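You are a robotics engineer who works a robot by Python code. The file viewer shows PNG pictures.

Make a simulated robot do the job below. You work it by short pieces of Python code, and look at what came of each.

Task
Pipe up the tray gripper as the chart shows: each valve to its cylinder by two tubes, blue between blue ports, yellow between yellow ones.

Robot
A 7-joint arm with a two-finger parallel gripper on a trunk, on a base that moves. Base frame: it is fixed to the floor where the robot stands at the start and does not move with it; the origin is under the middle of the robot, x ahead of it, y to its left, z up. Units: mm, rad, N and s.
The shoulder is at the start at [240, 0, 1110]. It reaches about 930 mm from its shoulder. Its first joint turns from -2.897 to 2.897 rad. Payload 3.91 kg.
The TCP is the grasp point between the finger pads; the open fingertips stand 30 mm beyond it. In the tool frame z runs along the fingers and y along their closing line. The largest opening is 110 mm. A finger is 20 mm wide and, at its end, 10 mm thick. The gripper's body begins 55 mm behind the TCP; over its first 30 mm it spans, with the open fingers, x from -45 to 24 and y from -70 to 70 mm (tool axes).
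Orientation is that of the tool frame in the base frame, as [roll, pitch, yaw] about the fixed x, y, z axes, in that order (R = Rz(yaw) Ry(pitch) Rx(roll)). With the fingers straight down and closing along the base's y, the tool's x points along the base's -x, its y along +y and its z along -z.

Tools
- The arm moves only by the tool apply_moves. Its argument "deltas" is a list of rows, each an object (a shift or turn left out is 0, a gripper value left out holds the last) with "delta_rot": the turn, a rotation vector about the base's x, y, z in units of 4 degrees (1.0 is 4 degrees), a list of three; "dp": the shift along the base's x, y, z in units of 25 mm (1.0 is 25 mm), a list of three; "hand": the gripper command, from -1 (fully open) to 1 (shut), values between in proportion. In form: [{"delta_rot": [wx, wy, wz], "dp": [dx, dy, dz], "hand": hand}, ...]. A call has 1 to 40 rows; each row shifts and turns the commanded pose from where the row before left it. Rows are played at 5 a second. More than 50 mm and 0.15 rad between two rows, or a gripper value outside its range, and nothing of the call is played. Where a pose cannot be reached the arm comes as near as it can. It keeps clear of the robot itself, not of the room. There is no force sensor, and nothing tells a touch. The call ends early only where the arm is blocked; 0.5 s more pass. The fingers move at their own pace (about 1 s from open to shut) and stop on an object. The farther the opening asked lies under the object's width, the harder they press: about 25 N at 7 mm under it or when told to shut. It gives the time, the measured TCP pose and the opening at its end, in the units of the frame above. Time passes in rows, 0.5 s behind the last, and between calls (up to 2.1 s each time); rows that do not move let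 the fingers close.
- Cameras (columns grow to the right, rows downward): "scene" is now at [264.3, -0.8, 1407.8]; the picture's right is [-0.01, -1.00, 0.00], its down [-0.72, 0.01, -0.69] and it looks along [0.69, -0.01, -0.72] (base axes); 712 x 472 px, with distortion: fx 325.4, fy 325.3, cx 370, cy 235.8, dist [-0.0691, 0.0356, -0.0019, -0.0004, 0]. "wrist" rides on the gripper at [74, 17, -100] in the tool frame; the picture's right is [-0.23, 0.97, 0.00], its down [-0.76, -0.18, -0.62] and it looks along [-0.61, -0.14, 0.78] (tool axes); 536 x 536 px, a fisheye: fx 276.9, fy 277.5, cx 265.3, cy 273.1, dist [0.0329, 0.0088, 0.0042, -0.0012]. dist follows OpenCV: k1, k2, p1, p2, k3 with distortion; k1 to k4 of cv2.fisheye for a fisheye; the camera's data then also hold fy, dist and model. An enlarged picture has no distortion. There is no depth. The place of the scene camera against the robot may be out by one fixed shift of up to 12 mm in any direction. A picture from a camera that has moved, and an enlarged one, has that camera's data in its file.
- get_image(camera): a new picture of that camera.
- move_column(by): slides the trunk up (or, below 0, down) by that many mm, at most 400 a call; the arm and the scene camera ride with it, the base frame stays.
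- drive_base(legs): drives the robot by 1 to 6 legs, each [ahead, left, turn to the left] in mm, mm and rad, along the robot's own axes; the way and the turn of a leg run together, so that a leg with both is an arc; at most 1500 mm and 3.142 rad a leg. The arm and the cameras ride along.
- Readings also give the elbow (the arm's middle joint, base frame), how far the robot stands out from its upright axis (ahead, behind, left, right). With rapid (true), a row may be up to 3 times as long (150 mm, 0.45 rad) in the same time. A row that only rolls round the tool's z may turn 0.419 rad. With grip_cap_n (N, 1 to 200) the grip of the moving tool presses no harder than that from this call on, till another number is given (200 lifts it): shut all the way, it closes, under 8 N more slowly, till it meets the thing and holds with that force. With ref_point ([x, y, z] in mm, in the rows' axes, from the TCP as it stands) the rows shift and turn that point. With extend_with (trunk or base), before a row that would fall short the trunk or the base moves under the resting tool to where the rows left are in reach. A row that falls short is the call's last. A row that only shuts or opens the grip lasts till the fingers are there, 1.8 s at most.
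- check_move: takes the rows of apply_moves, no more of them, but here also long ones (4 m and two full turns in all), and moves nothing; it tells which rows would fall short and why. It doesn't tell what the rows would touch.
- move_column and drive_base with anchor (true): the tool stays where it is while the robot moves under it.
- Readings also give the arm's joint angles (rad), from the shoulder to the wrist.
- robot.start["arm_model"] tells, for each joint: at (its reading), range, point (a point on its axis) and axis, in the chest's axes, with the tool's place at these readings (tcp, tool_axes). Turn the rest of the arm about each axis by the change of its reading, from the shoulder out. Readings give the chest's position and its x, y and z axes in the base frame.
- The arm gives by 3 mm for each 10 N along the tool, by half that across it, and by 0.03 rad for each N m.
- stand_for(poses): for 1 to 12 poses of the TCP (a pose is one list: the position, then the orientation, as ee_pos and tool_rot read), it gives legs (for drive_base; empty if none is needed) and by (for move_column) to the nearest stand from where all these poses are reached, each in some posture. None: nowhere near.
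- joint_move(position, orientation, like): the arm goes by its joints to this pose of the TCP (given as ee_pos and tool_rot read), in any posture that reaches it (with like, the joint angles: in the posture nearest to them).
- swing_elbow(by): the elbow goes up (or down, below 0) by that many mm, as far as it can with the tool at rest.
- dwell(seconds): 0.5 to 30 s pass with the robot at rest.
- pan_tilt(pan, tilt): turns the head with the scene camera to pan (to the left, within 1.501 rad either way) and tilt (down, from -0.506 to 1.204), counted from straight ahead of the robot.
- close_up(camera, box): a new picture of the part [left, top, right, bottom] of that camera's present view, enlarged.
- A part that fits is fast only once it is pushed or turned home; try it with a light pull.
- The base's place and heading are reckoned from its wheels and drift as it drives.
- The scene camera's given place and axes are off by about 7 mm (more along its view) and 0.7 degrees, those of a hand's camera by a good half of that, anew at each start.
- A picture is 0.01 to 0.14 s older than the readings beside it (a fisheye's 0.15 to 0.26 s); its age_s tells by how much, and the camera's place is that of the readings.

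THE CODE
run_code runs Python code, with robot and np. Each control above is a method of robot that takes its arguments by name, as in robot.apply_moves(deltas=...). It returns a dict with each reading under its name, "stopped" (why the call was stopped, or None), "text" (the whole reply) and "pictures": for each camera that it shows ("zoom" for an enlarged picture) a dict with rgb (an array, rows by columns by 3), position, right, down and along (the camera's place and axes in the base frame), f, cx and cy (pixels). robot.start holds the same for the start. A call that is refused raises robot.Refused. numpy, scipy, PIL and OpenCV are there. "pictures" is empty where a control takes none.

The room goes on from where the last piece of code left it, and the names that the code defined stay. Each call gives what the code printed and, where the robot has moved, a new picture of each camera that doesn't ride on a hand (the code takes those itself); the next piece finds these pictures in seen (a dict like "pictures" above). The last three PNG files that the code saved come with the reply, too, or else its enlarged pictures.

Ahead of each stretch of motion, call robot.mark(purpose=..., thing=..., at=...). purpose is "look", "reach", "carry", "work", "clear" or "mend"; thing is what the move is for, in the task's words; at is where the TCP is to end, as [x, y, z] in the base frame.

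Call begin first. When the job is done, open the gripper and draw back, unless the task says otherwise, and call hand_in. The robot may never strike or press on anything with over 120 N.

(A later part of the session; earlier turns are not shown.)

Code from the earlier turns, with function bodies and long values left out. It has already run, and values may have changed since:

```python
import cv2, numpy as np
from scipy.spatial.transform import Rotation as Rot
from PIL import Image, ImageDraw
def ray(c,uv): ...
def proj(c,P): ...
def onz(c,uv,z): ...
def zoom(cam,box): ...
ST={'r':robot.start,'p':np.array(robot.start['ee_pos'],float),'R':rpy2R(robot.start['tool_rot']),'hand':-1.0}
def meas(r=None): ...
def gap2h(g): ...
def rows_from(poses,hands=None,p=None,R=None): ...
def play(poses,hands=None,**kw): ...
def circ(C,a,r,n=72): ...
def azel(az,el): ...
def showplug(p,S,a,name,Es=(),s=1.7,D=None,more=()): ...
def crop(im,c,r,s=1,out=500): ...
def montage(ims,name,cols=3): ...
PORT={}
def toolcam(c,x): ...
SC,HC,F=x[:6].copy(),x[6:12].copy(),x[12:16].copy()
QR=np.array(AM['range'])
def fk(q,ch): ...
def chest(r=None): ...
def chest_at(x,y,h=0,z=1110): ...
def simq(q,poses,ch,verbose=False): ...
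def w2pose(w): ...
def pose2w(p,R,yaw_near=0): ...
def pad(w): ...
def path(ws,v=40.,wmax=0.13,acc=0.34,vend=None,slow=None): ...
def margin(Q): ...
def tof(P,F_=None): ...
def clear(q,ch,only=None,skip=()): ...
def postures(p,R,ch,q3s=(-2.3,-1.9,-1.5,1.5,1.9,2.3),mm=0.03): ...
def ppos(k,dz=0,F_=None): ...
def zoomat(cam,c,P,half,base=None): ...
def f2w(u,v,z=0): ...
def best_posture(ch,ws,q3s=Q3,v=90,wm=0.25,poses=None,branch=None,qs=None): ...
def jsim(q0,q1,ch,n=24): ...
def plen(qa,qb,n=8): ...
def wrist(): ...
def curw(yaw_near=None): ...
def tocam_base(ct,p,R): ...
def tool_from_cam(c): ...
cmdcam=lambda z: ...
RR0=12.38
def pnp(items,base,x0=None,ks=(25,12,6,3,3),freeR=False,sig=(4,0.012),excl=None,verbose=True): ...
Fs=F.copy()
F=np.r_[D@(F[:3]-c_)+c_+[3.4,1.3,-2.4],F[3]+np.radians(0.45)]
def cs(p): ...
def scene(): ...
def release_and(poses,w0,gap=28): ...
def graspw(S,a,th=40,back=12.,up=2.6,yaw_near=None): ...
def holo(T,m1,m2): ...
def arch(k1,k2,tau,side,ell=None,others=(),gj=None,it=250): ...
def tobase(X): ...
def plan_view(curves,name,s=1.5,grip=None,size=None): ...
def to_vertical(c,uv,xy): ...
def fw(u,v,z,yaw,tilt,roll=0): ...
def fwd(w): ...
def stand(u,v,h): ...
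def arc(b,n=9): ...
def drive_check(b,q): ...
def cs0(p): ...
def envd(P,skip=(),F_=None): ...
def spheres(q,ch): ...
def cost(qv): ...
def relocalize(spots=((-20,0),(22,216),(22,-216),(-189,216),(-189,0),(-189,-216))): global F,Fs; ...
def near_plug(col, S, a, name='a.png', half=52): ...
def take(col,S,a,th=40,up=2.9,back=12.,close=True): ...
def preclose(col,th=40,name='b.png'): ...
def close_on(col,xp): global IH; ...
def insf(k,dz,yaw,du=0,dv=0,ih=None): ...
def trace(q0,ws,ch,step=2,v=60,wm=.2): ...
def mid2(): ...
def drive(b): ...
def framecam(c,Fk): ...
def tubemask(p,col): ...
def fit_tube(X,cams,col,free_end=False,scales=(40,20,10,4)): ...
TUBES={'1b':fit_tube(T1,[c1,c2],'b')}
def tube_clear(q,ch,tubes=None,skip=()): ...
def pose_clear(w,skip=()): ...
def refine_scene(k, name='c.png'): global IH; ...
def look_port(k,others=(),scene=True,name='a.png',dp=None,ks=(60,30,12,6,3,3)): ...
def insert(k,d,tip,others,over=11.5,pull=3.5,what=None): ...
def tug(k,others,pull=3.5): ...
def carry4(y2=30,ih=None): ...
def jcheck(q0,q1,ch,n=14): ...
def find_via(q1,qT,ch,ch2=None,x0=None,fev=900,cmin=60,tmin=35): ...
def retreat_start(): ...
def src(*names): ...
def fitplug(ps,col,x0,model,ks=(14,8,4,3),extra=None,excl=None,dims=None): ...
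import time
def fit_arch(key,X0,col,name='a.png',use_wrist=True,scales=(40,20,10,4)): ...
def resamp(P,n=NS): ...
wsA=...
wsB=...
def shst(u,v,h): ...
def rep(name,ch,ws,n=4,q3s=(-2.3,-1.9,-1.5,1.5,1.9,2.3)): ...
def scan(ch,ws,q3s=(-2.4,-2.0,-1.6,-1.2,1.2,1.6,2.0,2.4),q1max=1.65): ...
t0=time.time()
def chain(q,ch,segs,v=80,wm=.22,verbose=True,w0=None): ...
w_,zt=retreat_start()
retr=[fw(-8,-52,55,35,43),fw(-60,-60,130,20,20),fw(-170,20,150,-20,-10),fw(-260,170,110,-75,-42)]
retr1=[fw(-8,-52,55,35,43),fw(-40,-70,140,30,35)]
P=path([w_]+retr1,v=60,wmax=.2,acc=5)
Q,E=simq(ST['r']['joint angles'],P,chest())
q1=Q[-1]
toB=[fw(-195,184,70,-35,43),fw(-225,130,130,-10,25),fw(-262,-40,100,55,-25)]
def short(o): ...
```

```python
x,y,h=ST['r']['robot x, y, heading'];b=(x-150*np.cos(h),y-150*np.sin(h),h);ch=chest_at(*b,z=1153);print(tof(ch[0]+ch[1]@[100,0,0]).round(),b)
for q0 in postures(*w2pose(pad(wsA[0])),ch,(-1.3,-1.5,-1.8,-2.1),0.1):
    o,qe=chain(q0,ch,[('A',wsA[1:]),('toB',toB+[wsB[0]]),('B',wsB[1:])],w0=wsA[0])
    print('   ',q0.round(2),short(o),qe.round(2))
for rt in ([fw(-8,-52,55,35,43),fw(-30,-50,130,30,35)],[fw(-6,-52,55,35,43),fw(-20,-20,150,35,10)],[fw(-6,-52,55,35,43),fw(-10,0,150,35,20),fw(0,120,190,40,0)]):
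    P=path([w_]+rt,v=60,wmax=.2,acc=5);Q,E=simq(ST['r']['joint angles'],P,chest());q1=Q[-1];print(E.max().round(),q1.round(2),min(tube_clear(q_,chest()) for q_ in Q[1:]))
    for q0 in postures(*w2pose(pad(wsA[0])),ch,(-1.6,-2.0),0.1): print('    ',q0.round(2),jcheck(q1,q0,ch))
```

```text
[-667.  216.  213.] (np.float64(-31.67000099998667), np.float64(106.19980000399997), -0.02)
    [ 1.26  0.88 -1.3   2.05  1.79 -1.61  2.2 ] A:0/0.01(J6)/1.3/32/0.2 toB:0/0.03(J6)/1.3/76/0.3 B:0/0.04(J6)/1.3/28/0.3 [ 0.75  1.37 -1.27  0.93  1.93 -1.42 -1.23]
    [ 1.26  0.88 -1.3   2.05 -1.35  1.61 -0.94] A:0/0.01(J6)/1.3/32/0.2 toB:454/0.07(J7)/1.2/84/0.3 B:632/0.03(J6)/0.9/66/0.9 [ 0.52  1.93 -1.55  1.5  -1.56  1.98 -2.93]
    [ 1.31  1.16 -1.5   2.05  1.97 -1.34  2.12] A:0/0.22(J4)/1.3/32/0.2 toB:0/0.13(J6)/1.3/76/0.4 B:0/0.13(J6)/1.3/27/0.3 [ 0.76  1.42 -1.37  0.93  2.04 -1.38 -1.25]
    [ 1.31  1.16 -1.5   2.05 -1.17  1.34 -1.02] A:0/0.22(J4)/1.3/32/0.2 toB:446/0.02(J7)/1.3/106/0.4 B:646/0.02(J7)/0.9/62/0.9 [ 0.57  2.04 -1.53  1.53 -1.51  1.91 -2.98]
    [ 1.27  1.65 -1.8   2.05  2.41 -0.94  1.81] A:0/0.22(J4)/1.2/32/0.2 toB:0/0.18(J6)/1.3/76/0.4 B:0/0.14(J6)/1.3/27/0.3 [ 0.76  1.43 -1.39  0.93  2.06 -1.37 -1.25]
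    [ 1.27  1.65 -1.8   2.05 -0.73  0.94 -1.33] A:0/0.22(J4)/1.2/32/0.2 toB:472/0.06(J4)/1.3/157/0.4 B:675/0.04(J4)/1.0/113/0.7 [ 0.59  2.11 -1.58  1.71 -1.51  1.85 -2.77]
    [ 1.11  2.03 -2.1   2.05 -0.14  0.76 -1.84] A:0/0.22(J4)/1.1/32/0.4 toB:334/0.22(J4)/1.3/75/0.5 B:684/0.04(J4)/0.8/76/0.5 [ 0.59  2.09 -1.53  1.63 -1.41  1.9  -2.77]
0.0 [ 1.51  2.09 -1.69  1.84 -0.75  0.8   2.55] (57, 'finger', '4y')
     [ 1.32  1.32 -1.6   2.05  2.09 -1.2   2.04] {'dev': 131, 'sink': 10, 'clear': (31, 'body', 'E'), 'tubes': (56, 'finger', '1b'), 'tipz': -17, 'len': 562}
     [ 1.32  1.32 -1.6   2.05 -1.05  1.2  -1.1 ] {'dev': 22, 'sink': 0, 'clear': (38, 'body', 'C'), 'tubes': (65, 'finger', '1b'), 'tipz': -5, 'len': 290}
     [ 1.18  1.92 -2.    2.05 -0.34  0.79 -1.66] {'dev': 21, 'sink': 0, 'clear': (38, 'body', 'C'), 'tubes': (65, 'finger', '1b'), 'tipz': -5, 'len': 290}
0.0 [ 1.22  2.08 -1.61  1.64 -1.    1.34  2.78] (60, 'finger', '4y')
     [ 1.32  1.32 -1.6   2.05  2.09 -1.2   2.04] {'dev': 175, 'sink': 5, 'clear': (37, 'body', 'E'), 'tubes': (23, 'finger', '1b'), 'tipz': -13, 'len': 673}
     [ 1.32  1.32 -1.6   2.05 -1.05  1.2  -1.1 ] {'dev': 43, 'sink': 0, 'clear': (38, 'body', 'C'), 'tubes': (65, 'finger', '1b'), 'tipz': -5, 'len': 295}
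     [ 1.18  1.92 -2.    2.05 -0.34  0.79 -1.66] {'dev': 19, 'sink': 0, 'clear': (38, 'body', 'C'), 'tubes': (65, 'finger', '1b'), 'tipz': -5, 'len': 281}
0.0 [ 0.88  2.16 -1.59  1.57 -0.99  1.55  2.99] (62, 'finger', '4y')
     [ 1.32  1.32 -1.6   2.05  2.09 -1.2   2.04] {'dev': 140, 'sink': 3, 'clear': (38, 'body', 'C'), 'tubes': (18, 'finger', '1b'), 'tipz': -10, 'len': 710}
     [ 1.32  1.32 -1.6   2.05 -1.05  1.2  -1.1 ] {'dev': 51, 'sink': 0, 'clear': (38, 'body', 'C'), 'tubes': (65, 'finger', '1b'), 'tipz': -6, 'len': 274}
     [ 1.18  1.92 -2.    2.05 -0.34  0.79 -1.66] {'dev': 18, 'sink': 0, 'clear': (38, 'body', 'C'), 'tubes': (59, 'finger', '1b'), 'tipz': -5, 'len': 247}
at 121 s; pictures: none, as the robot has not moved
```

```python
qA=[q for q in postures(*w2pose(pad(wsA[0])),ch,(-1.9,),0.1) if q[5]>0][0]
o,qe=chain(qA,ch,[('A',wsA[1:]),('ret',[fw(-195,184,60,-35,43),fw(-225,170,130,-35,35)])],w0=wsA[0]);print(qA.round(2),short(o),qe.round(2))
for q0 in postures(*w2pose(pad(wsB[0])),ch,(-1.4,-1.7,-2.0),0.1):
    o,qe2=chain(q0,ch,[('B',wsB[1:])],w0=wsB[0]);print(q0.round(2),short(o),qe2.round(2),jcheck(qe,q0,ch))
```

```text
[ 1.23  1.79 -1.9   2.05 -0.54  0.85 -1.49] A:0/0.22(J4)/1.1/32/0.2 ret:0/0.22(J4)/1.1/160/0.3 [ 1.05  2.13 -1.44  2.33 -1.68  1.42 -1.29]
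[ 1.21  1.93 -2.    2.01  1.03 -1.59 -0.84] B:0/0.15(J6)/1.3/27/0.3 [ 0.76  1.44 -1.4   0.93  2.07 -1.36 -1.26] {'dev': 177, 'sink': 0, 'clear': (39, 'body', 'pE'), 'tubes': (54, 'finger', '1b'), 'tipz': 0, 'len': 845}
[ 1.21  1.93 -2.    2.01 -2.11  1.59  2.3 ] B:0/0.15(J6)/1.3/27/0.3 [ 0.76  1.44 -1.4   0.93 -1.07  1.36  1.88] {'dev': 35, 'sink': 0, 'clear': (39, 'body', 'pE'), 'tubes': (106, 'finger', '1b'), 'tipz': 0, 'len': 356}
at 121 s; pictures: none, as the robot has not moved
```

```python
w_,zt=retreat_start()
P=path([w_,fw(-6,-52,55,35,43),fw(-30,-45,135,30,35)],v=40)
robot.mark(purpose='clear',thing='yellow plug in valve 4',at=[float(v) for v in P[-1][0]])
r=release_and(P,w_,gap=28);ST['yaw']=30+np.degrees(F[3])
print(drive_check(b,np.array(r['joint angles']))[::4])
robot.mark(purpose='reach',thing='left plug of the yellow tube at the front edge',at=[float(v) for v in w2pose(pad(wsA[1]))[0]])
r=drive(b);relocalize()
```

```text
t 124.1 pos [855.5, -93.1, 1099.9] rot [3.14, 0.616, -2.5] gap 27.6 q [1.524, 1.967, -1.566, 1.847, -0.927, 0.902, 2.681] elbow [405.6, -234.1, 1292.0] chest [260.9, 98.7, 1151.9] stopped None
   err [1.488 1.765 0.222]
[(575, 286, 186, [-35, -42, 136]), (636, 361, 189, [-110, -32, 136]), (700, 435, 194, [-184, -21, 136])]
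t 126.7 pos [704.4, -91.3, 1099.8] rot [3.141, 0.611, -2.505] gap 27.6 q [1.522, 1.88, -1.503, 1.852, -1.035, 0.97, 2.752] elbow [254.0, -239.1, 1266.7] chest [112.7, 102.0, 1153.8] stopped None
  base [-27.5, 106.7, -0.02]
rings ['2b', '3b', '4b', '2y', '3y', 'Ab', '4b', 'Cy', 'Eb', 'Ey', 'Db', 'Dy'] worst 0.42 moved [-1.635 -0.367  0.     0.   ]
robot in frame coordinates [-896.  248.] -7.8
at 127 s; pictures: scene, 405_zoom.png, 406_zoom.png, 407_zoom.png
```

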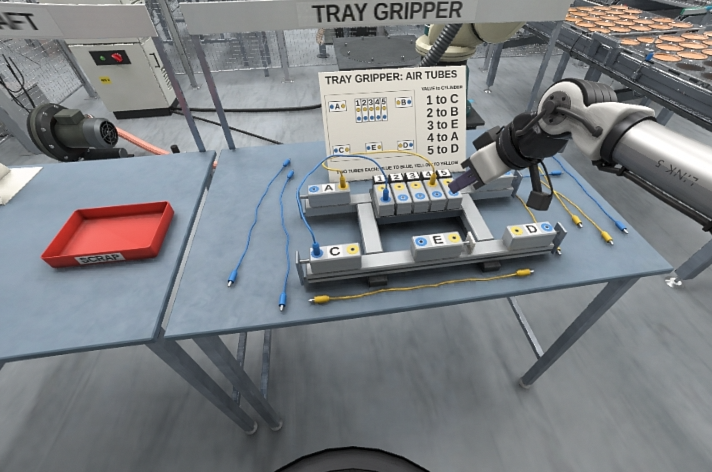

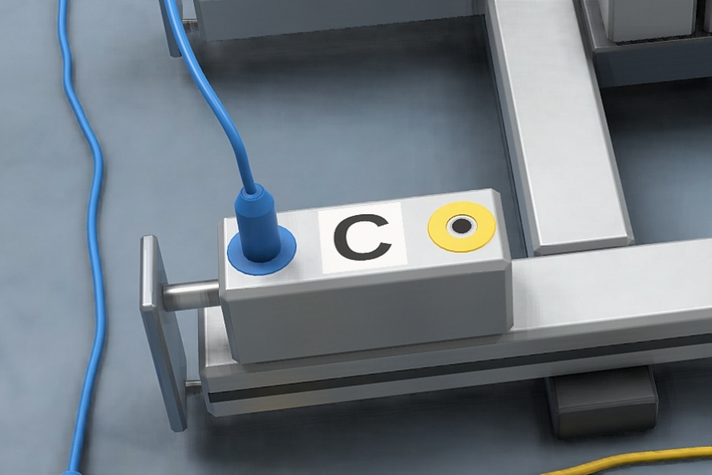

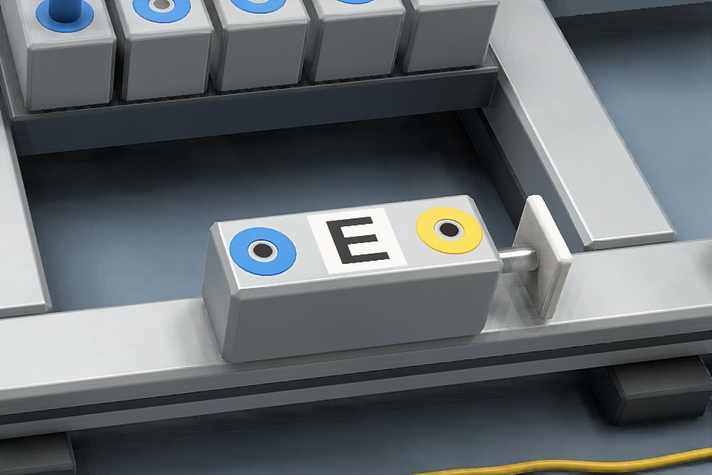

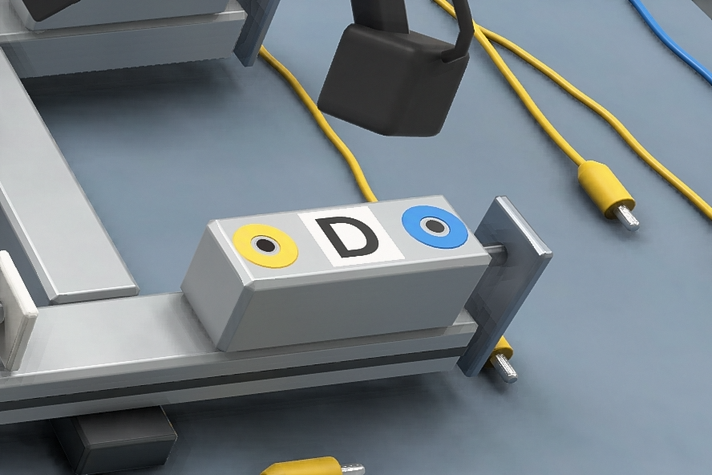

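```python
ZP=F[2]-86.5
def seated(keys,name='a.png',cols=4,out=350):
    c0=cs(scene());ims=[]
    for k in keys:
        Zs=zoomat('scene',c0,ppos(k,12),39);c=cs(Zs);P0=ppos(k);dn=np.array([0,0,-1.])
        im=crop(showplug(c,P0,dn,None,s=4,more=[proj(c,circ(P0,[0,0,1],RR0))]),proj(c,P0+[0,0,14]),c['f']*26/np.linalg.norm(P0-c['position']),4,out);ims.append(im)
    montage(ims,name,cols)
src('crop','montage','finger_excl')
seated(['Cb','1b','Ay','4y'],out=450,cols=2)
q=np.array(ST['r']['joint angles']);ch=chest()
wsA=[fw(-270,228,-8,-90,-50),fw(-270,257,-83,-90,-50)]
qA=[q_ for q_ in postures(*w2pose(pad(wsA[0])),ch,(-1.85,),0.1) if q_[5]>0][0];print(qA.round(2),jcheck(q,qA,ch))
```

```text
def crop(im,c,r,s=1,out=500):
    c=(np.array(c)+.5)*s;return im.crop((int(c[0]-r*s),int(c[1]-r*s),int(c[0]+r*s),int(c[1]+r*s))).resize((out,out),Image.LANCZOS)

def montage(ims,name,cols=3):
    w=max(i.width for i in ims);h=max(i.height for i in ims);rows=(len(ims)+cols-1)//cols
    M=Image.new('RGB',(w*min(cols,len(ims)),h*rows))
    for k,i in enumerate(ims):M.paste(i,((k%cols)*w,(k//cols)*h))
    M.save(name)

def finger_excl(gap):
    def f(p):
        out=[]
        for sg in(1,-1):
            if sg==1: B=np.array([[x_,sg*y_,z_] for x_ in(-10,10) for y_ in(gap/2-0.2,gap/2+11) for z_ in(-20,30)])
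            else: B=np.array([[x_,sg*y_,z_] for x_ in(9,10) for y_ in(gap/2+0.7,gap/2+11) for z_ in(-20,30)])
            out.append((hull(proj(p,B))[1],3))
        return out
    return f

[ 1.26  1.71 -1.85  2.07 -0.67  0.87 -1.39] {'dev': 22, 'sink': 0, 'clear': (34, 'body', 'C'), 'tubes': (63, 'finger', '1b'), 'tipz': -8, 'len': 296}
at 127 s; pictures: a.png
```

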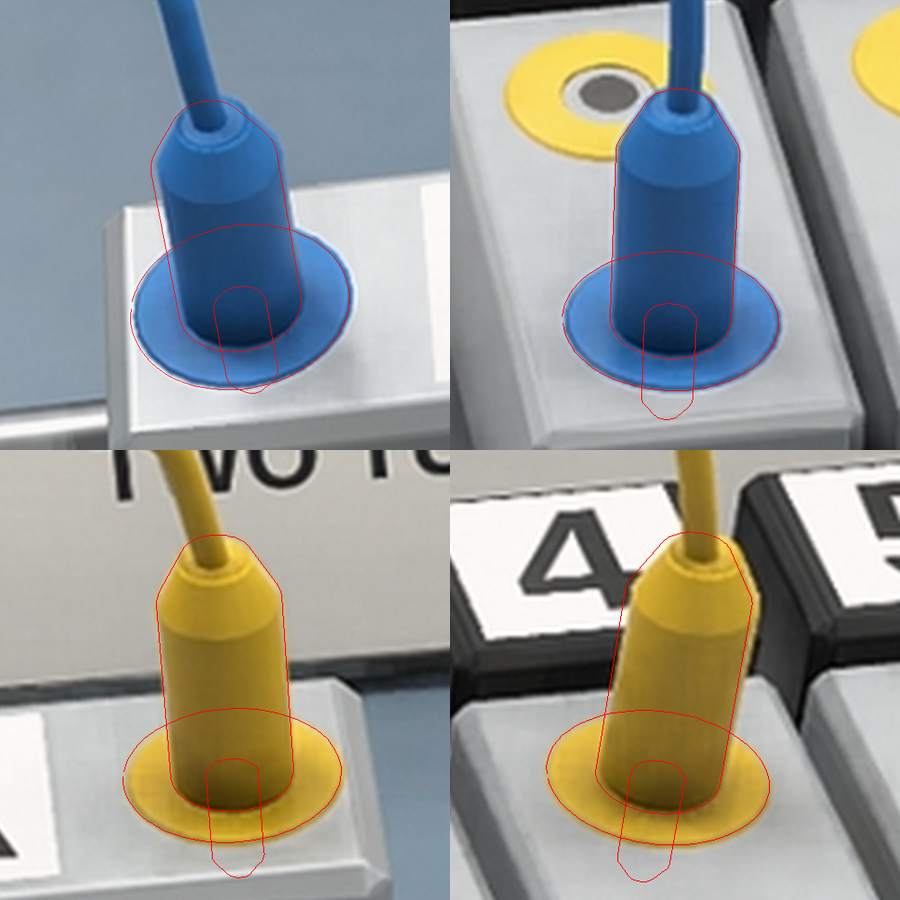

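```python
def retime(PP,v=42.,wmax=0.14,acc=0.4):
    n_=len(PP);c=np.array([max(np.linalg.norm(PP[i+1][0]-PP[i][0])/v,np.linalg.norm(Rot.from_matrix(PP[i+1][1]@PP[i][1].T).as_rotvec())/wmax) for i in range(n_-1)])+1e-9
    L=np.r_[0,np.cumsum(c)];m=(L[1:]+L[:-1])/2;vel=np.minimum(1,np.minimum(np.sqrt(2*acc*m),np.sqrt(2*acc*(L[-1]-m))))
    T_=np.r_[0,np.cumsum(c/vel)];n=int(np.ceil(T_[-1]));ss=np.interp(np.linspace(0,T_[-1],n+1)[1:],T_,np.arange(n_))
    from scipy.spatial.transform import Slerp
    sl=Slerp(np.arange(n_),Rot.from_matrix([p[1] for p in PP]));X=np.array([p[0] for p in PP])
    return [(np.array([np.interp(s,np.arange(n_),X[:,i]) for i in range(3)]),sl(s).as_matrix()) for s in ss]
def jposes(q0,q1,ch,p0=None,pend=None,n=120):
    # the joint path as tool poses, pinned to the commanded poses at both ends
    PP=[fk(q0+(q1-q0)*s,ch)[:2] for s in np.linspace(0,1,n)];out=[]
    p0=p0 or (ST['p'],ST['R']);pend=pend or PP[-1]
    d0,d1=p0[0]-PP[0][0],pend[0]-PP[-1][0];r0=Rot.from_matrix(p0[1]@PP[0][1].T).as_rotvec();r1=Rot.from_matrix(pend[1]@PP[-1][1].T).as_rotvec()
    for s,(p,R) in zip(np.linspace(0,1,n),PP): out.append((p+d0*(1-s)+d1*s,Rot.from_rotvec(r0*(1-s)+r1*s).as_matrix()@R))
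    return out
def run(poses,gap=None,gfrom=0.,gto=1.,yaw=None,dry=False,skip=()):
    n=len(poses);ch=chest();Q,E=simq(ST['r']['joint angles'],poses,ch);c=min(clear(q_,ch) for q_ in Q);tc=min(tube_clear(q_,ch,skip=skip) for q_ in Q)
    txt=robot.check_move(deltas=rows_from(poses))['text'] if n<=40 else 'too many rows'
    print('rows',n,'| sim err %.1f'%E.max(),'marg',margin(Q).min(0).round(2),'clear',round(c[0]),c[1:],'tubes',tc,'end',Q[-1].round(2),'|',txt[:300])
    if dry: return Q
    assert txt.startswith('every row is in reach'),txt
    hands=None
    if gap is not None:
        h0,h1=ST['hand'],gap2h(gap);hands=[h0+(h1-h0)*float(np.clip(((i+1)/n-gfrom)/max(gto-gfrom,1e-6),0,1)) for i in range(n)]
    r=play(poses,hands)
    if yaw is not None: ST['yaw']=yaw+np.degrees(F[3])
    return r
P=retime(jposes(q,qA,ch,pend=w2pose(pad(wsA[0]))))
robot.mark(purpose='reach',thing='left plug of the yellow tube at the front edge',at=[float(v) for v in w2pose(pad(wsA[1]))[0]])
r=run(P,gap=78,gfrom=.3,gto=.8,yaw=-90)
SL=f2w(-242,269,-86.5);aL=azel(np.radians(90)+F[3],0)
SL,aL=near_plug('y',SL,aL)
W=wrist();Image.fromarray(W['rgb']).resize((1072,1072),Image.LANCZOS).save('b.png')
```

```text
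rows 31 | sim err 0.0 marg [1.34 0.3  1.07 0.49 1.6  0.57 0.3 ] clear 34 ('body', 'C') tubes (62, 'finger', '1b') end [ 1.31  1.04 -1.44  2.07 -1.26  1.44 -0.97] | every row is in reach
t 133.3 pos [625.5, 83.0, 964.3] rot [-2.88, -0.734, 1.094] gap 82.3 q [1.368, 1.161, -1.424, 2.061, -1.299, 1.37, -0.572] elbow [305.2, -222.4, 1010.8] chest [110.9, 100.7, 1150.3] stopped stopped in row 29: the arm was blocked; the commanded pose is now the measured one
   err [ 26.473 -52.734  12.913] [ -5.93   11.726 -22.987]
plug [577.545 234.223 853.96 ] az 101.4 el -3.0 e 0.92 n 45 frame [-280.  305.  -86.]
at 133 s; pictures: scene, a.png, b.png
```

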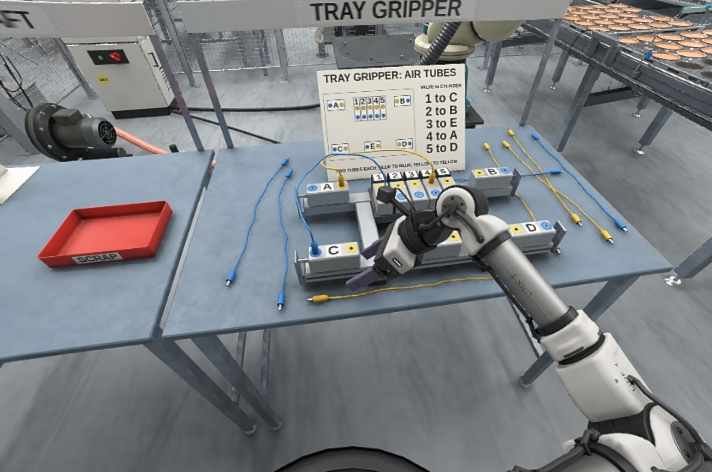

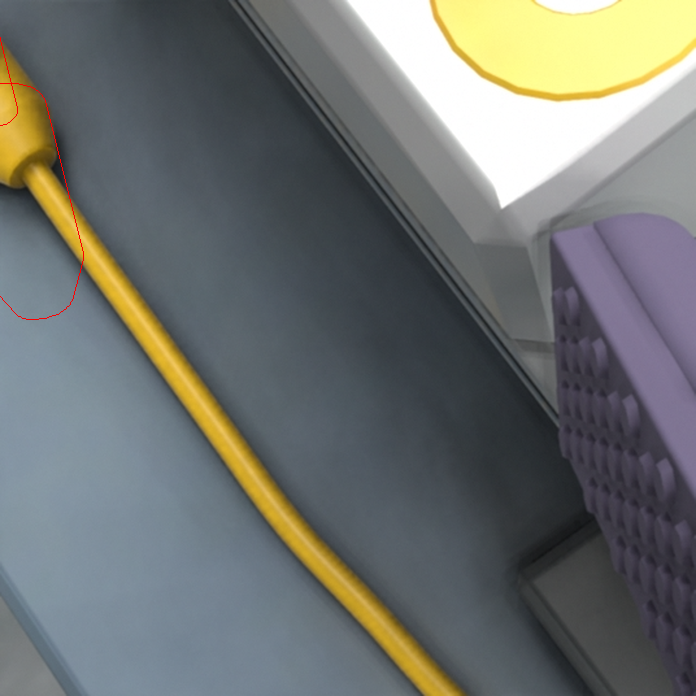

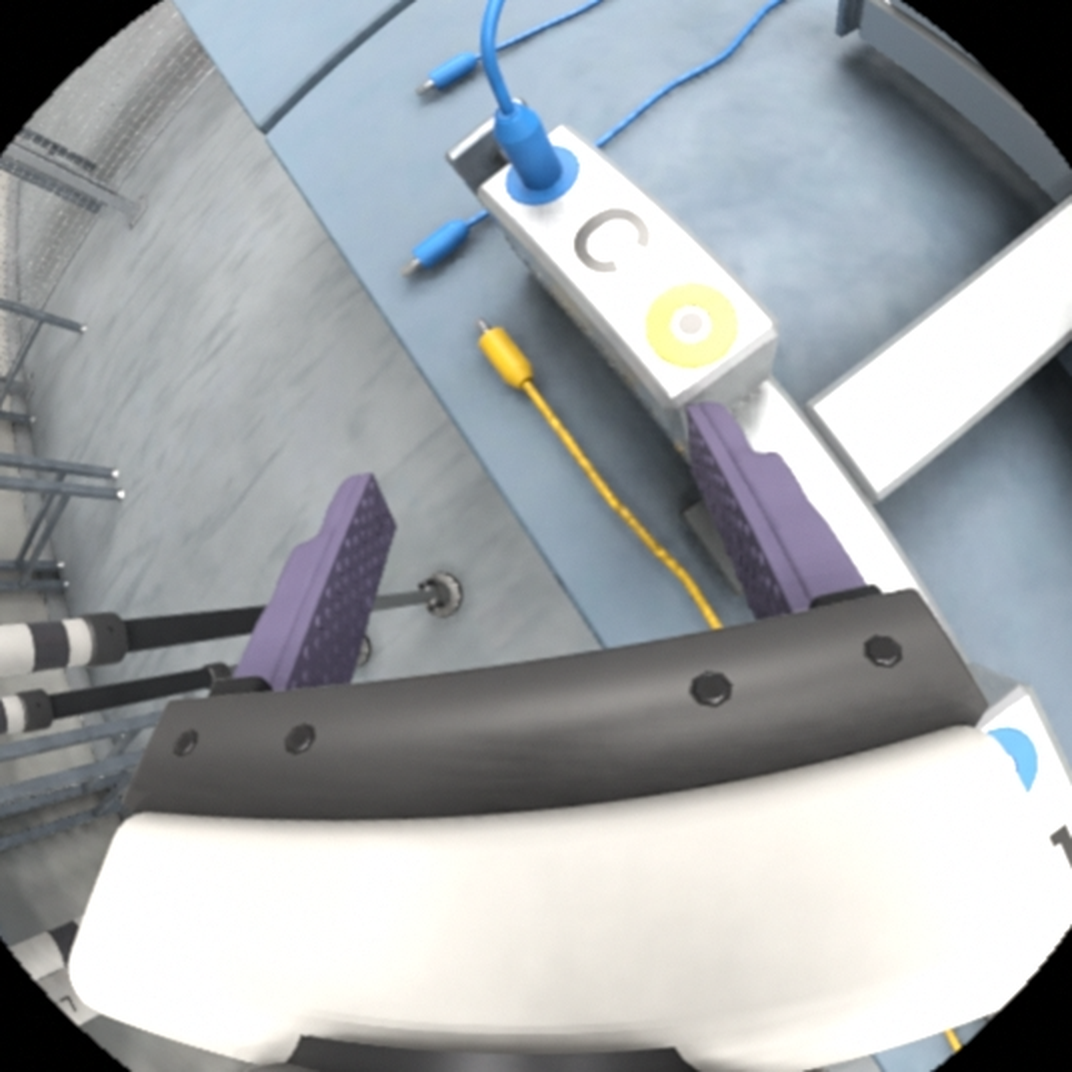

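```python
print(ST['r']['text'][:900])
pm,Rm=meas(ST['r']);ST['p'],ST['R']=pm,Rm;ST['yaw']=-110;print(fwd(curw()))
F0_,Fs0_=F.copy(),Fs.copy();relocalize();print(F-F0_)
for sg in(1,-1):
    print([tof(pm+Rm@np.array([x_,sg*y_,30])).round().tolist() for x_ in(-10,10) for y_ in(41,51)])
Z=zoomat('scene',cs(scene()),f2w(-210,165,-10),45);Image.fromarray(Z['rgb']).resize((1424,950),Image.LANCZOS).save('a.png')
Z=zoom('wrist',[300,150,420,270]);Image.fromarray(Z['rgb']).resize((900,900),Image.LANCZOS).save('b.png')
seated(['Cb','1b','Ay','4y'],'c.png',out=300,cols=4)
```

```text
time_s: 133.3
ee_pos: [625.5, 83.0, 964.3]
tool_rot: [-2.88, -0.734, 1.094]
finger_gap: 82.3
joint angles: [1.368, 1.161, -1.424, 2.061, -1.299, 1.37, -0.572]
elbow: [305.2, -222.4, 1010.8]
joints allow a turn about the tool's z of: [4.363, -2.443]
trunk travel left (down, up): [-666.0, 17.0]
robot x, y, heading: [-27.4, 102.9, -0.019]
stands out: [712.0, 340.0, 340.0, 397.0]
chest position: [110.9, 100.7, 1150.3]
chest axes: [[0.9997, -0.0241, -0.0005], [0.0241, 0.9997, 0.0006], [0.0005, -0.0006, 1.0]]
head pan, tilt: [-0.009, 0.806]
stopped in row 29: the arm was blocked; the commanded pose is now the measured one
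[-245.4  170.     2.7 -113.8  -43.   -11.1]
rings ['3b', '4b', '2y', '3y', '5y', 'Ab', '4b', 'Bb', '5y', 'By', 'Cy', 'Ey', 'Db', 'Dy'] worst 0.12 moved [ 0.401 -0.648  0.    -0.   ]
robot in frame coordinates [-896.  245.] -7.7
[ 0.398 -0.648  0.    -0.   ]
[[-213.0, 148.0, -12.0], [-204.0, 144.0, -14.0], [-205.0, 161.0, 2.0], [-196.0, 157.0, -0.0]]
[[-287.0, 181.0, 4.0], [-296.0, 185.0, 6.0], [-278.0, 193.0, 17.0], [-287.0, 197.0, 19.0]]
at 133 s; pictures: a.png, b.png, c.png
```

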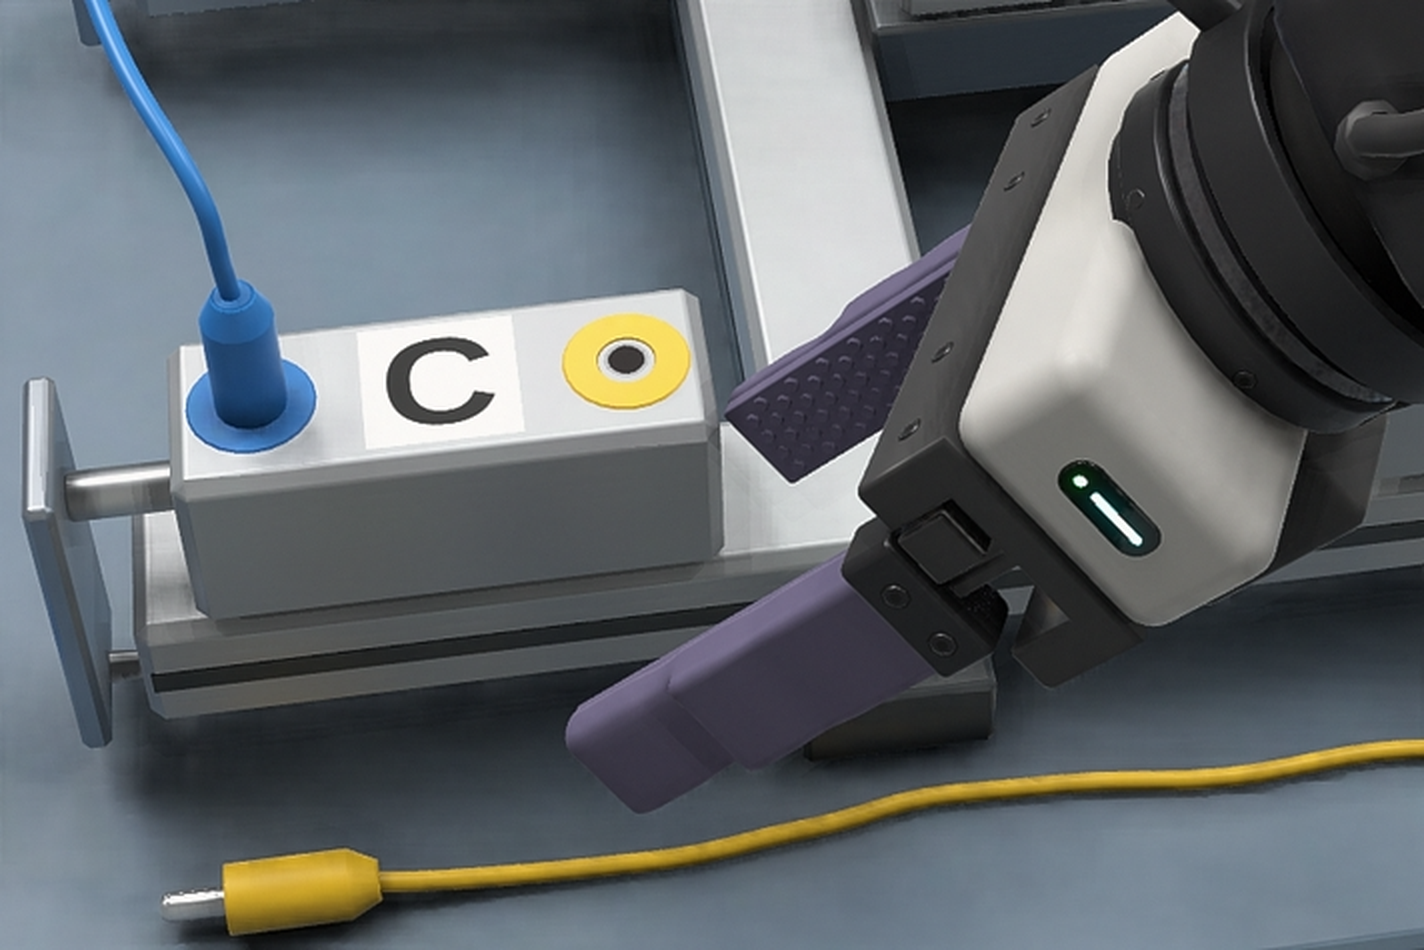

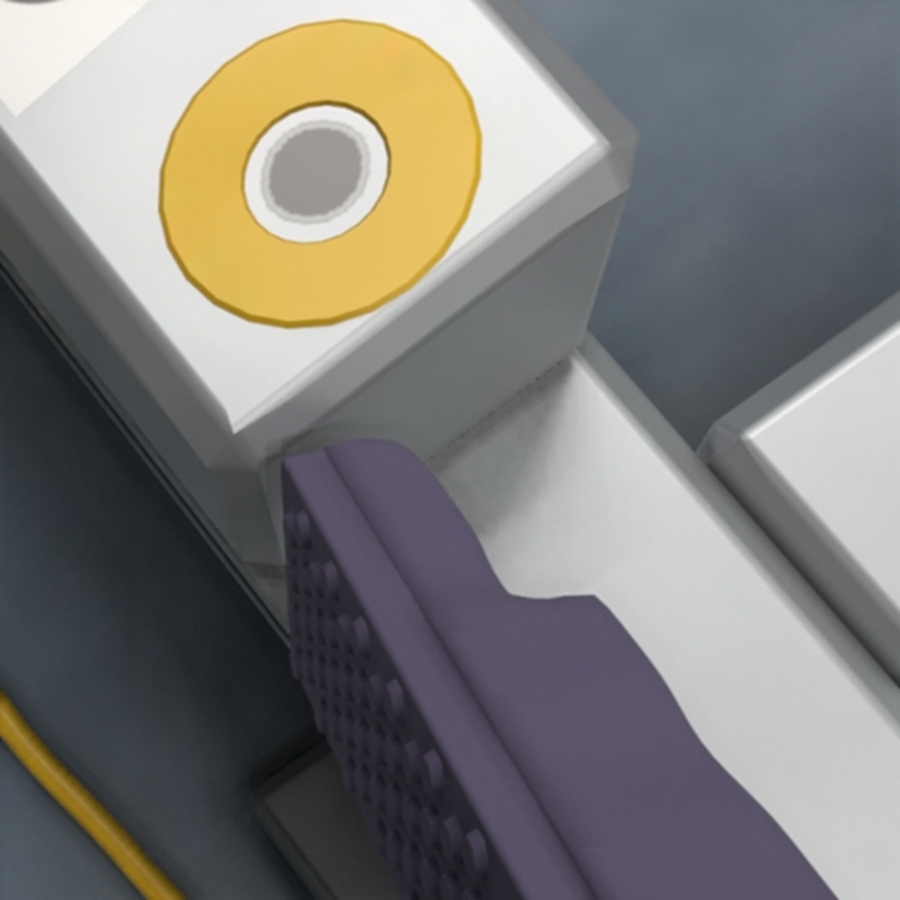

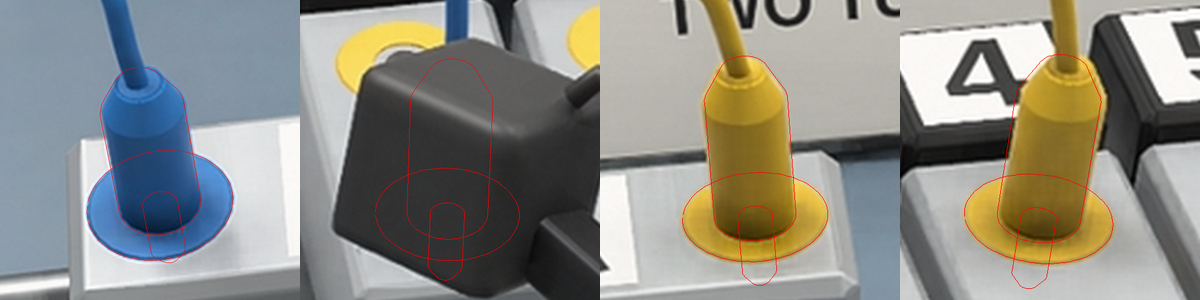

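```python
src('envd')
def handpts(gap):
    g=gap/2;P=[];N=[]
    def box(xs,ys,zs,name,st=4.):
        ax=[np.linspace(a,b,max(2,int(abs(b-a)/st)+1)) for a,b in(xs,ys,zs)];G=np.array(np.meshgrid(*ax,indexing='ij'));m=np.zeros(G.shape[1:],bool)
        m[[0,-1]]=True;m[:,[0,-1]]=True;m[:,:,[0,-1]]=True;X=G[:,m].T;P.append(X);N.extend([name]*len(X))
    for s in(1,-1):
        box((-10,10),(s*g,s*(g+10)),(8,30),'tip');box((-11,11),(s*g,s*(g+15)),(-42,8),'finger',6);box((-15,15),(s*g,s*(g+16)),(-55,-42),'finger',7)
    box((-25,25),(-55,55),(-100,-55),'body',8);box((-46,-25),(-25,25),(-100,-66),'body',8)
    box((64,98),(2,36),(-127,-93),'cam',8);box((25,70),(0,20),(-132,-110),'cam',8)
    return np.vstack(P),np.array(N)
_HP={}
PLUGS=['Cb','1b','Ay','4y']
def hand_clear(p,R,gap,skip=(),tubes=True):
    k_=int(round(gap))
    if k_ not in _HP: _HP[k_]=handpts(k_)
    X,N=_HP[k_];Y=tof(X@R.T+p);D,ks=envd(X@R.T+p,skip);tb=[i for i,k in enumerate(ks) if k in('table','table2')];ot=[i for i in range(len(ks)) if i not in tb]
    i,j=np.unravel_index(D[:,ot].argmin(),(len(X),len(ot)));hard=(round(float(D[i,ot[j]]),1),str(N[i]),ks[ot[j]]);tab=round(float(D[:,tb].min()),1)
    for k in PLUGS:
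        if k in skip: continue
        d=np.c_[np.hypot(*(Y[:,:2]-np.array(PORT[k],float)).T)-7,Y[:,2]-31];d=np.linalg.norm(np.maximum(d,0),axis=1)+np.minimum(d.max(1),0);hard=min(hard,(round(float(d.min()),1),str(N[d.argmin()]),'plug '+k))
    soft=(999,)
    if tubes:
        for k,T_ in TUBES.items():
            if k in skip: continue
            Td=np.vstack([T_,(T_[1:]+T_[:-1])/2]);d=cdist(Y,Td).min(1)-2;soft=min(soft,(round(float(d.min())),str(N[d.argmin()]),k))
    return hard,tab,soft
from scipy.spatial.distance import cdist
def sweep(poses,gaps,skip=(),sub=3,p0=None):
    PP=[p0 or (ST['p'],ST['R'])]+list(poses);gaps=np.broadcast_to(gaps,(len(poses),));H,Tb,So=(999,),999,(999,)
    for i in range(len(poses)):
        (a,Ra),(b_,Rb)=PP[i],PP[i+1];rv=Rot.from_matrix(Rb@Ra.T).as_rotvec()
        for s in np.arange(1,sub+1)/sub:
            for g in {gaps[i],gaps[max(i-5,0)]}:
                h,t,so=hand_clear(a+(b_-a)*s,Rot.from_rotvec(rv*s).as_matrix()@Ra,g,skip);H=min(H,h+(i,));Tb=min(Tb,t);So=min(So,so+(i,))
    return H,Tb,So
h2gap=lambda h:(1-h)*55
print(gap2h(78),h2gap(gap2h(78)),hand_clear(pm,Rm,82))
print('the path just played:',sweep(P,78,p0=P[0]))
W=wrist();base=lambda z:tocam_base(toolcam(z,HC),pm,Rm);cW=base(W)
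x,c0,Es=pnp([(kk,zoomat('wrist',cW,ppos(kk),45)) for kk in('Cy','Cb')],base,ks=(40,20,10,5,3,3));pt,Rt_=tool_from_cam(c0[0]);print('tool - measured',pt-pm)
SL=f2w(-242,269,-86.5);aL=azel(np.radians(90)+F[3],0);SL,aL=near_plug('y',SL,aL)
```

```text
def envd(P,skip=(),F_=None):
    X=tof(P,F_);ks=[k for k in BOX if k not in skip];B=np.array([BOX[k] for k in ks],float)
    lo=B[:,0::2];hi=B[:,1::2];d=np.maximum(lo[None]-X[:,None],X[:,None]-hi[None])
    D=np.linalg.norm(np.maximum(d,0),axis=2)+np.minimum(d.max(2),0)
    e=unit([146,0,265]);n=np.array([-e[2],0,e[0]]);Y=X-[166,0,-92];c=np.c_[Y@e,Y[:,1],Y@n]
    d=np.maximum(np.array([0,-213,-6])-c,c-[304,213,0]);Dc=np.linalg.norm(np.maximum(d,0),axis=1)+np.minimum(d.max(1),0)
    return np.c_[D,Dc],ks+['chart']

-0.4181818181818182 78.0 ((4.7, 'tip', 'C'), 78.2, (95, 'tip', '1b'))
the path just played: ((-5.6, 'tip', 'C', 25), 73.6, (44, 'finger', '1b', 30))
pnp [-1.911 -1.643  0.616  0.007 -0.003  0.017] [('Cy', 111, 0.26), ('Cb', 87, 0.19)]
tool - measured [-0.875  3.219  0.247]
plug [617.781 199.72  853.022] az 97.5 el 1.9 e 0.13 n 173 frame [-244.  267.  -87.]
at 133 s; pictures: a.png
```

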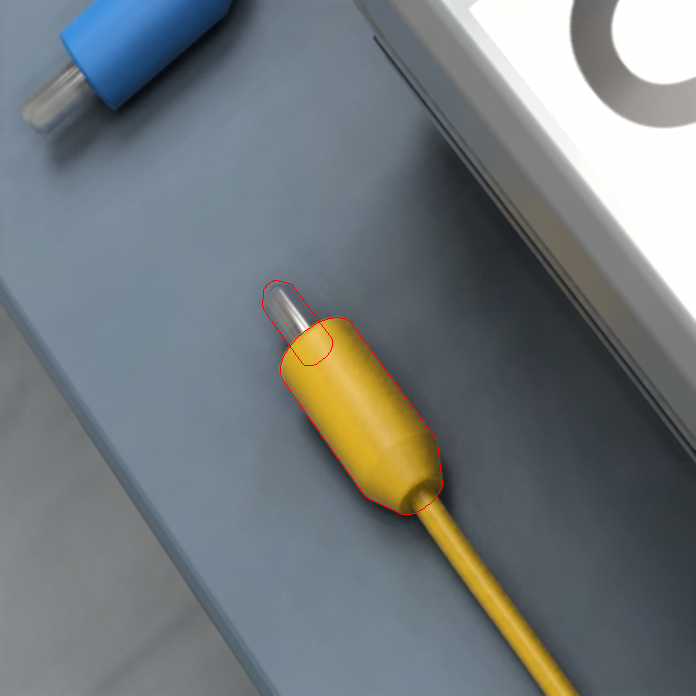

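```python
def run(poses,gap=None,gfrom=0.,gto=1.,yaw=None,dry=False,skip=(),hmin=5.,smin=-999,tmin=-1.5,kw=None):
    n=len(poses);ch=chest();Q,E=simq(ST['r']['joint angles'],poses,ch);c=min(clear(q_,ch,'arm') for q_ in Q);tc=min(tube_clear(q_,ch,skip=skip) for q_ in Q)
    txt=robot.check_move(deltas=rows_from(poses))['text'] if n<=40 else 'too many rows'
    hands=None;g0=ST['r']['finger_gap']
    if gap is not None:
        h0,h1=ST['hand'],gap2h(gap);hands=[h0+(h1-h0)*float(np.clip(((i+1)/n-gfrom)/max(gto-gfrom,1e-6),0,1)) for i in range(n)]
    H,Tb,So=sweep(poses,g0 if gap is None else [max(h2gap(h),min(g0,13)) for h in hands],skip)
    print('rows',n,'| sim err %.1f'%E.max(),'marg',margin(Q).min(0).round(2),'end',Q[-1].round(2),'\n  hand',H,'table',Tb,'tubes',So,'| arm',round(c[0]),c[1:],'tubes',tc,'|',txt[:300])
    if dry: return Q
    assert txt.startswith('every row is in reach'),txt
    assert H[0]>=hmin and Tb>=tmin and So[0]>=smin and c[0]>8,'too close'
    r=play(poses,hands,**(kw or {}))
    if yaw is not None: ST['yaw']=yaw+np.degrees(F[3])
    if r['stopped']:
        ST['p'],ST['R']=meas(r);raise RuntimeError(r['stopped'])
    return r
def go(ws,gap=None,gfrom=0.0,gto=1.0,check=True,dry=False,skip=(),hmin=5.,smin=-999,tmin=-3,**pk):
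    poses=path([curw()]+list(ws),**pk);r=run(poses,gap,gfrom,gto,pad(ws[-1])[3]-np.degrees(F[3]),dry,skip,hmin,smin,tmin)
    return (r,poses) if dry else r
def jcheck(q0,q1,ch,n=14,gap=None):
    js=jsim(q0,q1,ch,n);js['tubes']=min(tube_clear(q0+(q1-q0)*s,ch) for s in np.linspace(0,1,n));PP=[fk(q0+(q1-q0)*s,ch)[:2] for s in np.linspace(0,1,25)]
    js['hand']=sweep(PP[1:],gap or ST['r']['finger_gap'],sub=1,p0=PP[0]);js['len']=round(plen(q0,q1,n));js.pop('lo');js.pop('hi');js.pop('clear');js['arm']=min(round(clear(q0+(q1-q0)*s,ch,'arm')[0]) for s in np.linspace(0,1,n));return js
ST['hand']=gap2h(78)
ws=[fw(-268,160,8,-104,-45,-6),fw(-277,195,0,-92,-49),fw(-274,238,-48,-90,-50)]
Q,P=go(ws,gap=78,dry=True,v=22)
print(hand_clear(*w2pose(pad(fw(-272,255,-83.5,-90,-50))),78))
```

```text
rows 10 | sim err 0.0 marg [1.45 1.   1.03 0.49 1.54 0.54 1.99] end [ 1.33  1.   -1.53  2.06 -1.33  1.4  -1.02] 
  hand (4.9, 'tip', 'C', 0) table 36.3 tubes (58, 'finger', '1b', 6) | arm 53 ('flange', 'C') tubes (68, 'body', '1b') | every row is in reach
((8.0, 'body', 'fbeam'), 0.8, (63, 'cam', '1b'))
at 133 s; pictures: scene
```

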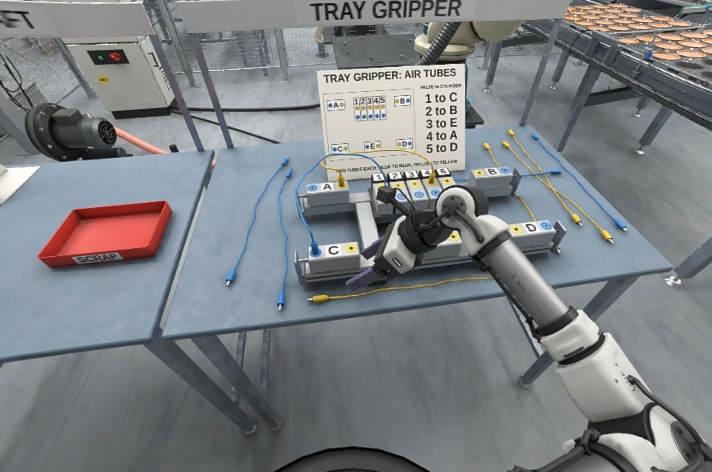

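```python
robot.mark(purpose='mend',thing='draw the finger off cylinder C and go on to the yellow plug',at=[float(v) for v in w2pose(pad(ws[-1]))[0]])
r=go(ws,gap=78,v=22,hmin=4)
SL,aL=near_plug('y',SL,aL)
W=wrist();Image.fromarray(W['rgb']).resize((1072,1072),Image.LANCZOS).save('b.png')
Z=zoomat('scene',cs(scene()),f2w(-240,200,-30),50);Image.fromarray(Z['rgb']).resize((1068,712),Image.LANCZOS).save('c.png')
```

```text
rows 10 | sim err 0.0 marg [1.45 1.   1.03 0.49 1.54 0.54 1.99] end [ 1.33  1.   -1.53  2.06 -1.33  1.4  -1.02] 
  hand (4.9, 'tip', 'C', 0) table 36.3 tubes (58, 'finger', '1b', 6) | arm 53 ('flange', 'C') tubes (68, 'body', '1b') | every row is in reach
t 135.8 pos [592.5, 145.4, 912.1] rot [-3.132, -0.869, 1.688] gap 78.3 q [1.326, 1.005, -1.532, 2.063, -1.319, 1.4, -1.018] elbow [310.2, -188.5, 957.6] chest [111.1, 100.7, 1150.4] stopped None
   err [-1.883  0.705  0.713] [-0.25   0.327  0.55 ]
plug [620.493 199.7   853.931] az 96.9 el 0.5 e 0.18 n 255 frame [-242.  267.  -86.]
at 136 s; pictures: scene, a.png, b.png, c.png
```

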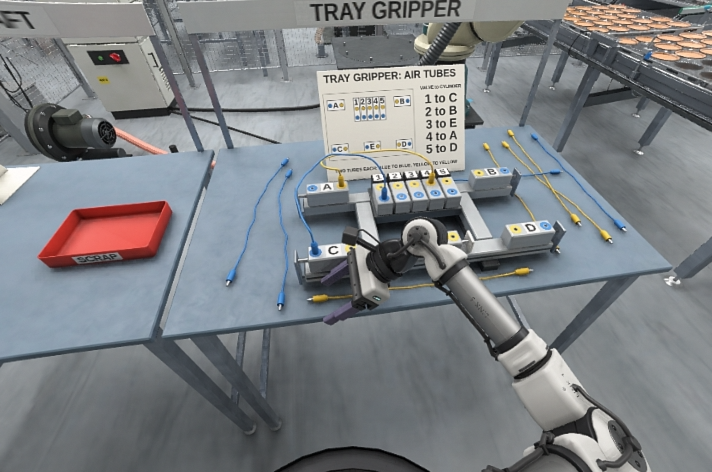

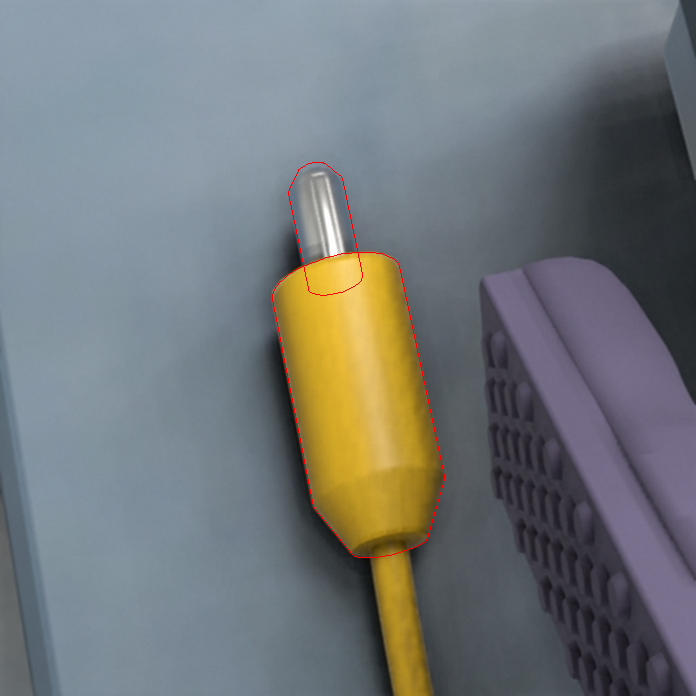

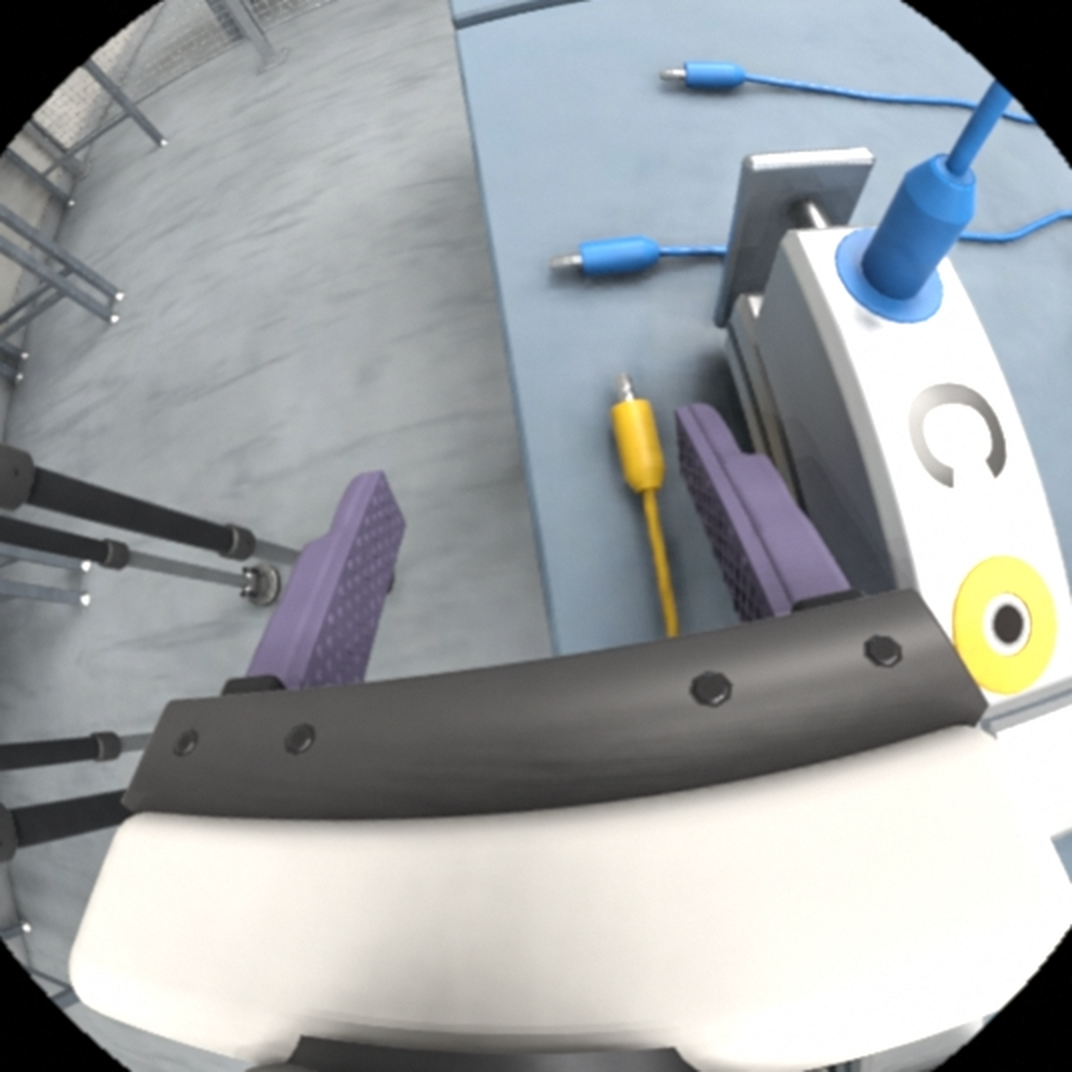

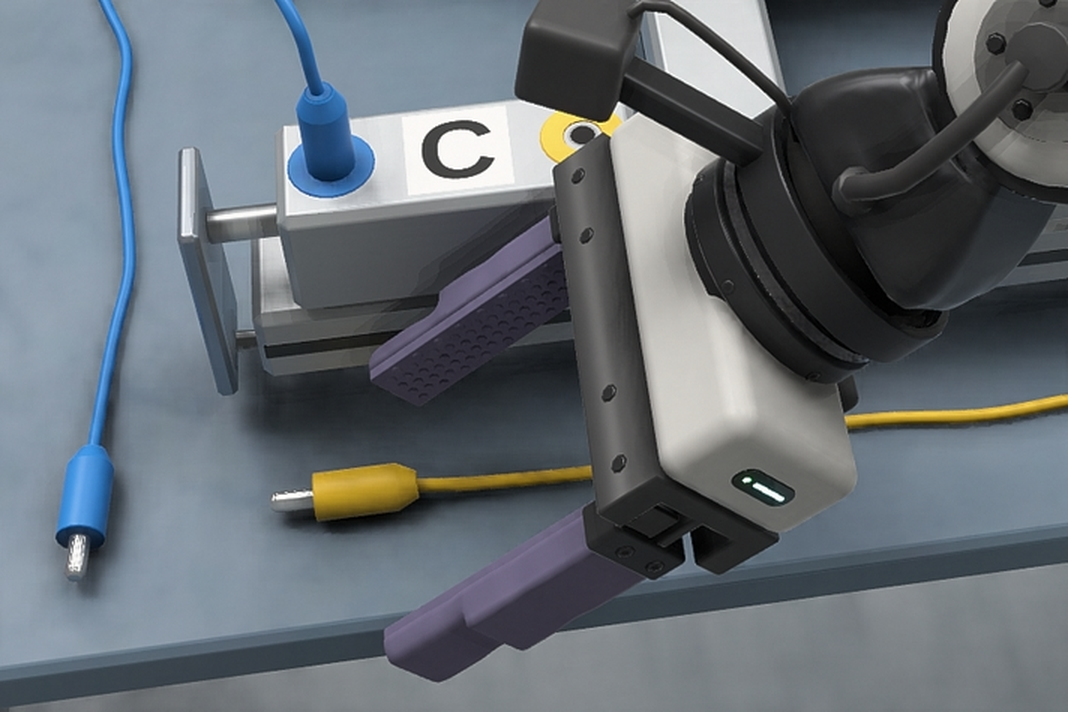

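```python
ct=toolcam(W,HC)
for px in((915/2,592/2),(168/2,703/2),(985/2,712/2),(125/2,803/2)):
    d_=ray(ct,px) if 'ray' in globals() else None
    print(px,(ct['position']+d_*((24-ct['position'][0])/d_[0])).round(1))
cW=cmdcam(W)
print('table edge',[tof(onz(cW,np.array(px)/2,F[2]-93.2)).round(1).tolist() for px in((490,220),(512,370),(535,520),(555,650))])
print('C front top edge',[tof(onz(cW,np.array(px)/2,F[2]-3)).round(1).tolist() for px in((783,245),(860,430),(905,580))])
print('beam',[tof(onz(cW,np.array(px)/2,F[2]-43)).round(1).tolist() for px in((733,320),(765,410))])
wg=graspw(SL,azel(np.radians(90)+F[3],0),40,12,3.3);print(fwd(wg))
```

```text
(457.5, 296.0) [ 24.   53.2 -56. ]
(84.0, 351.5) [ 24. -52. -56.]
(492.5, 356.0) [ 24.   52.8 -73.9]
(62.5, 401.5) [ 24.  -51.4 -73.5]
table edge [[-280.4, 375.4, -93.2], [-281.1, 295.1, -93.2], [-281.2, 235.7, -93.2], [-281.1, 190.9, -93.2]]
C front top edge [[-208.5, 261.4, -3.0], [-207.2, 218.1, -3.0], [-206.2, 189.9, -3.0]]
beam [[-211.4, 268.8, -43.0], [-210.6, 240.6, -43.0]]
[-241.8  254.7  -82.9  -90.   -50.     0. ]
at 136 s; pictures: none, as the robot has not moved
```

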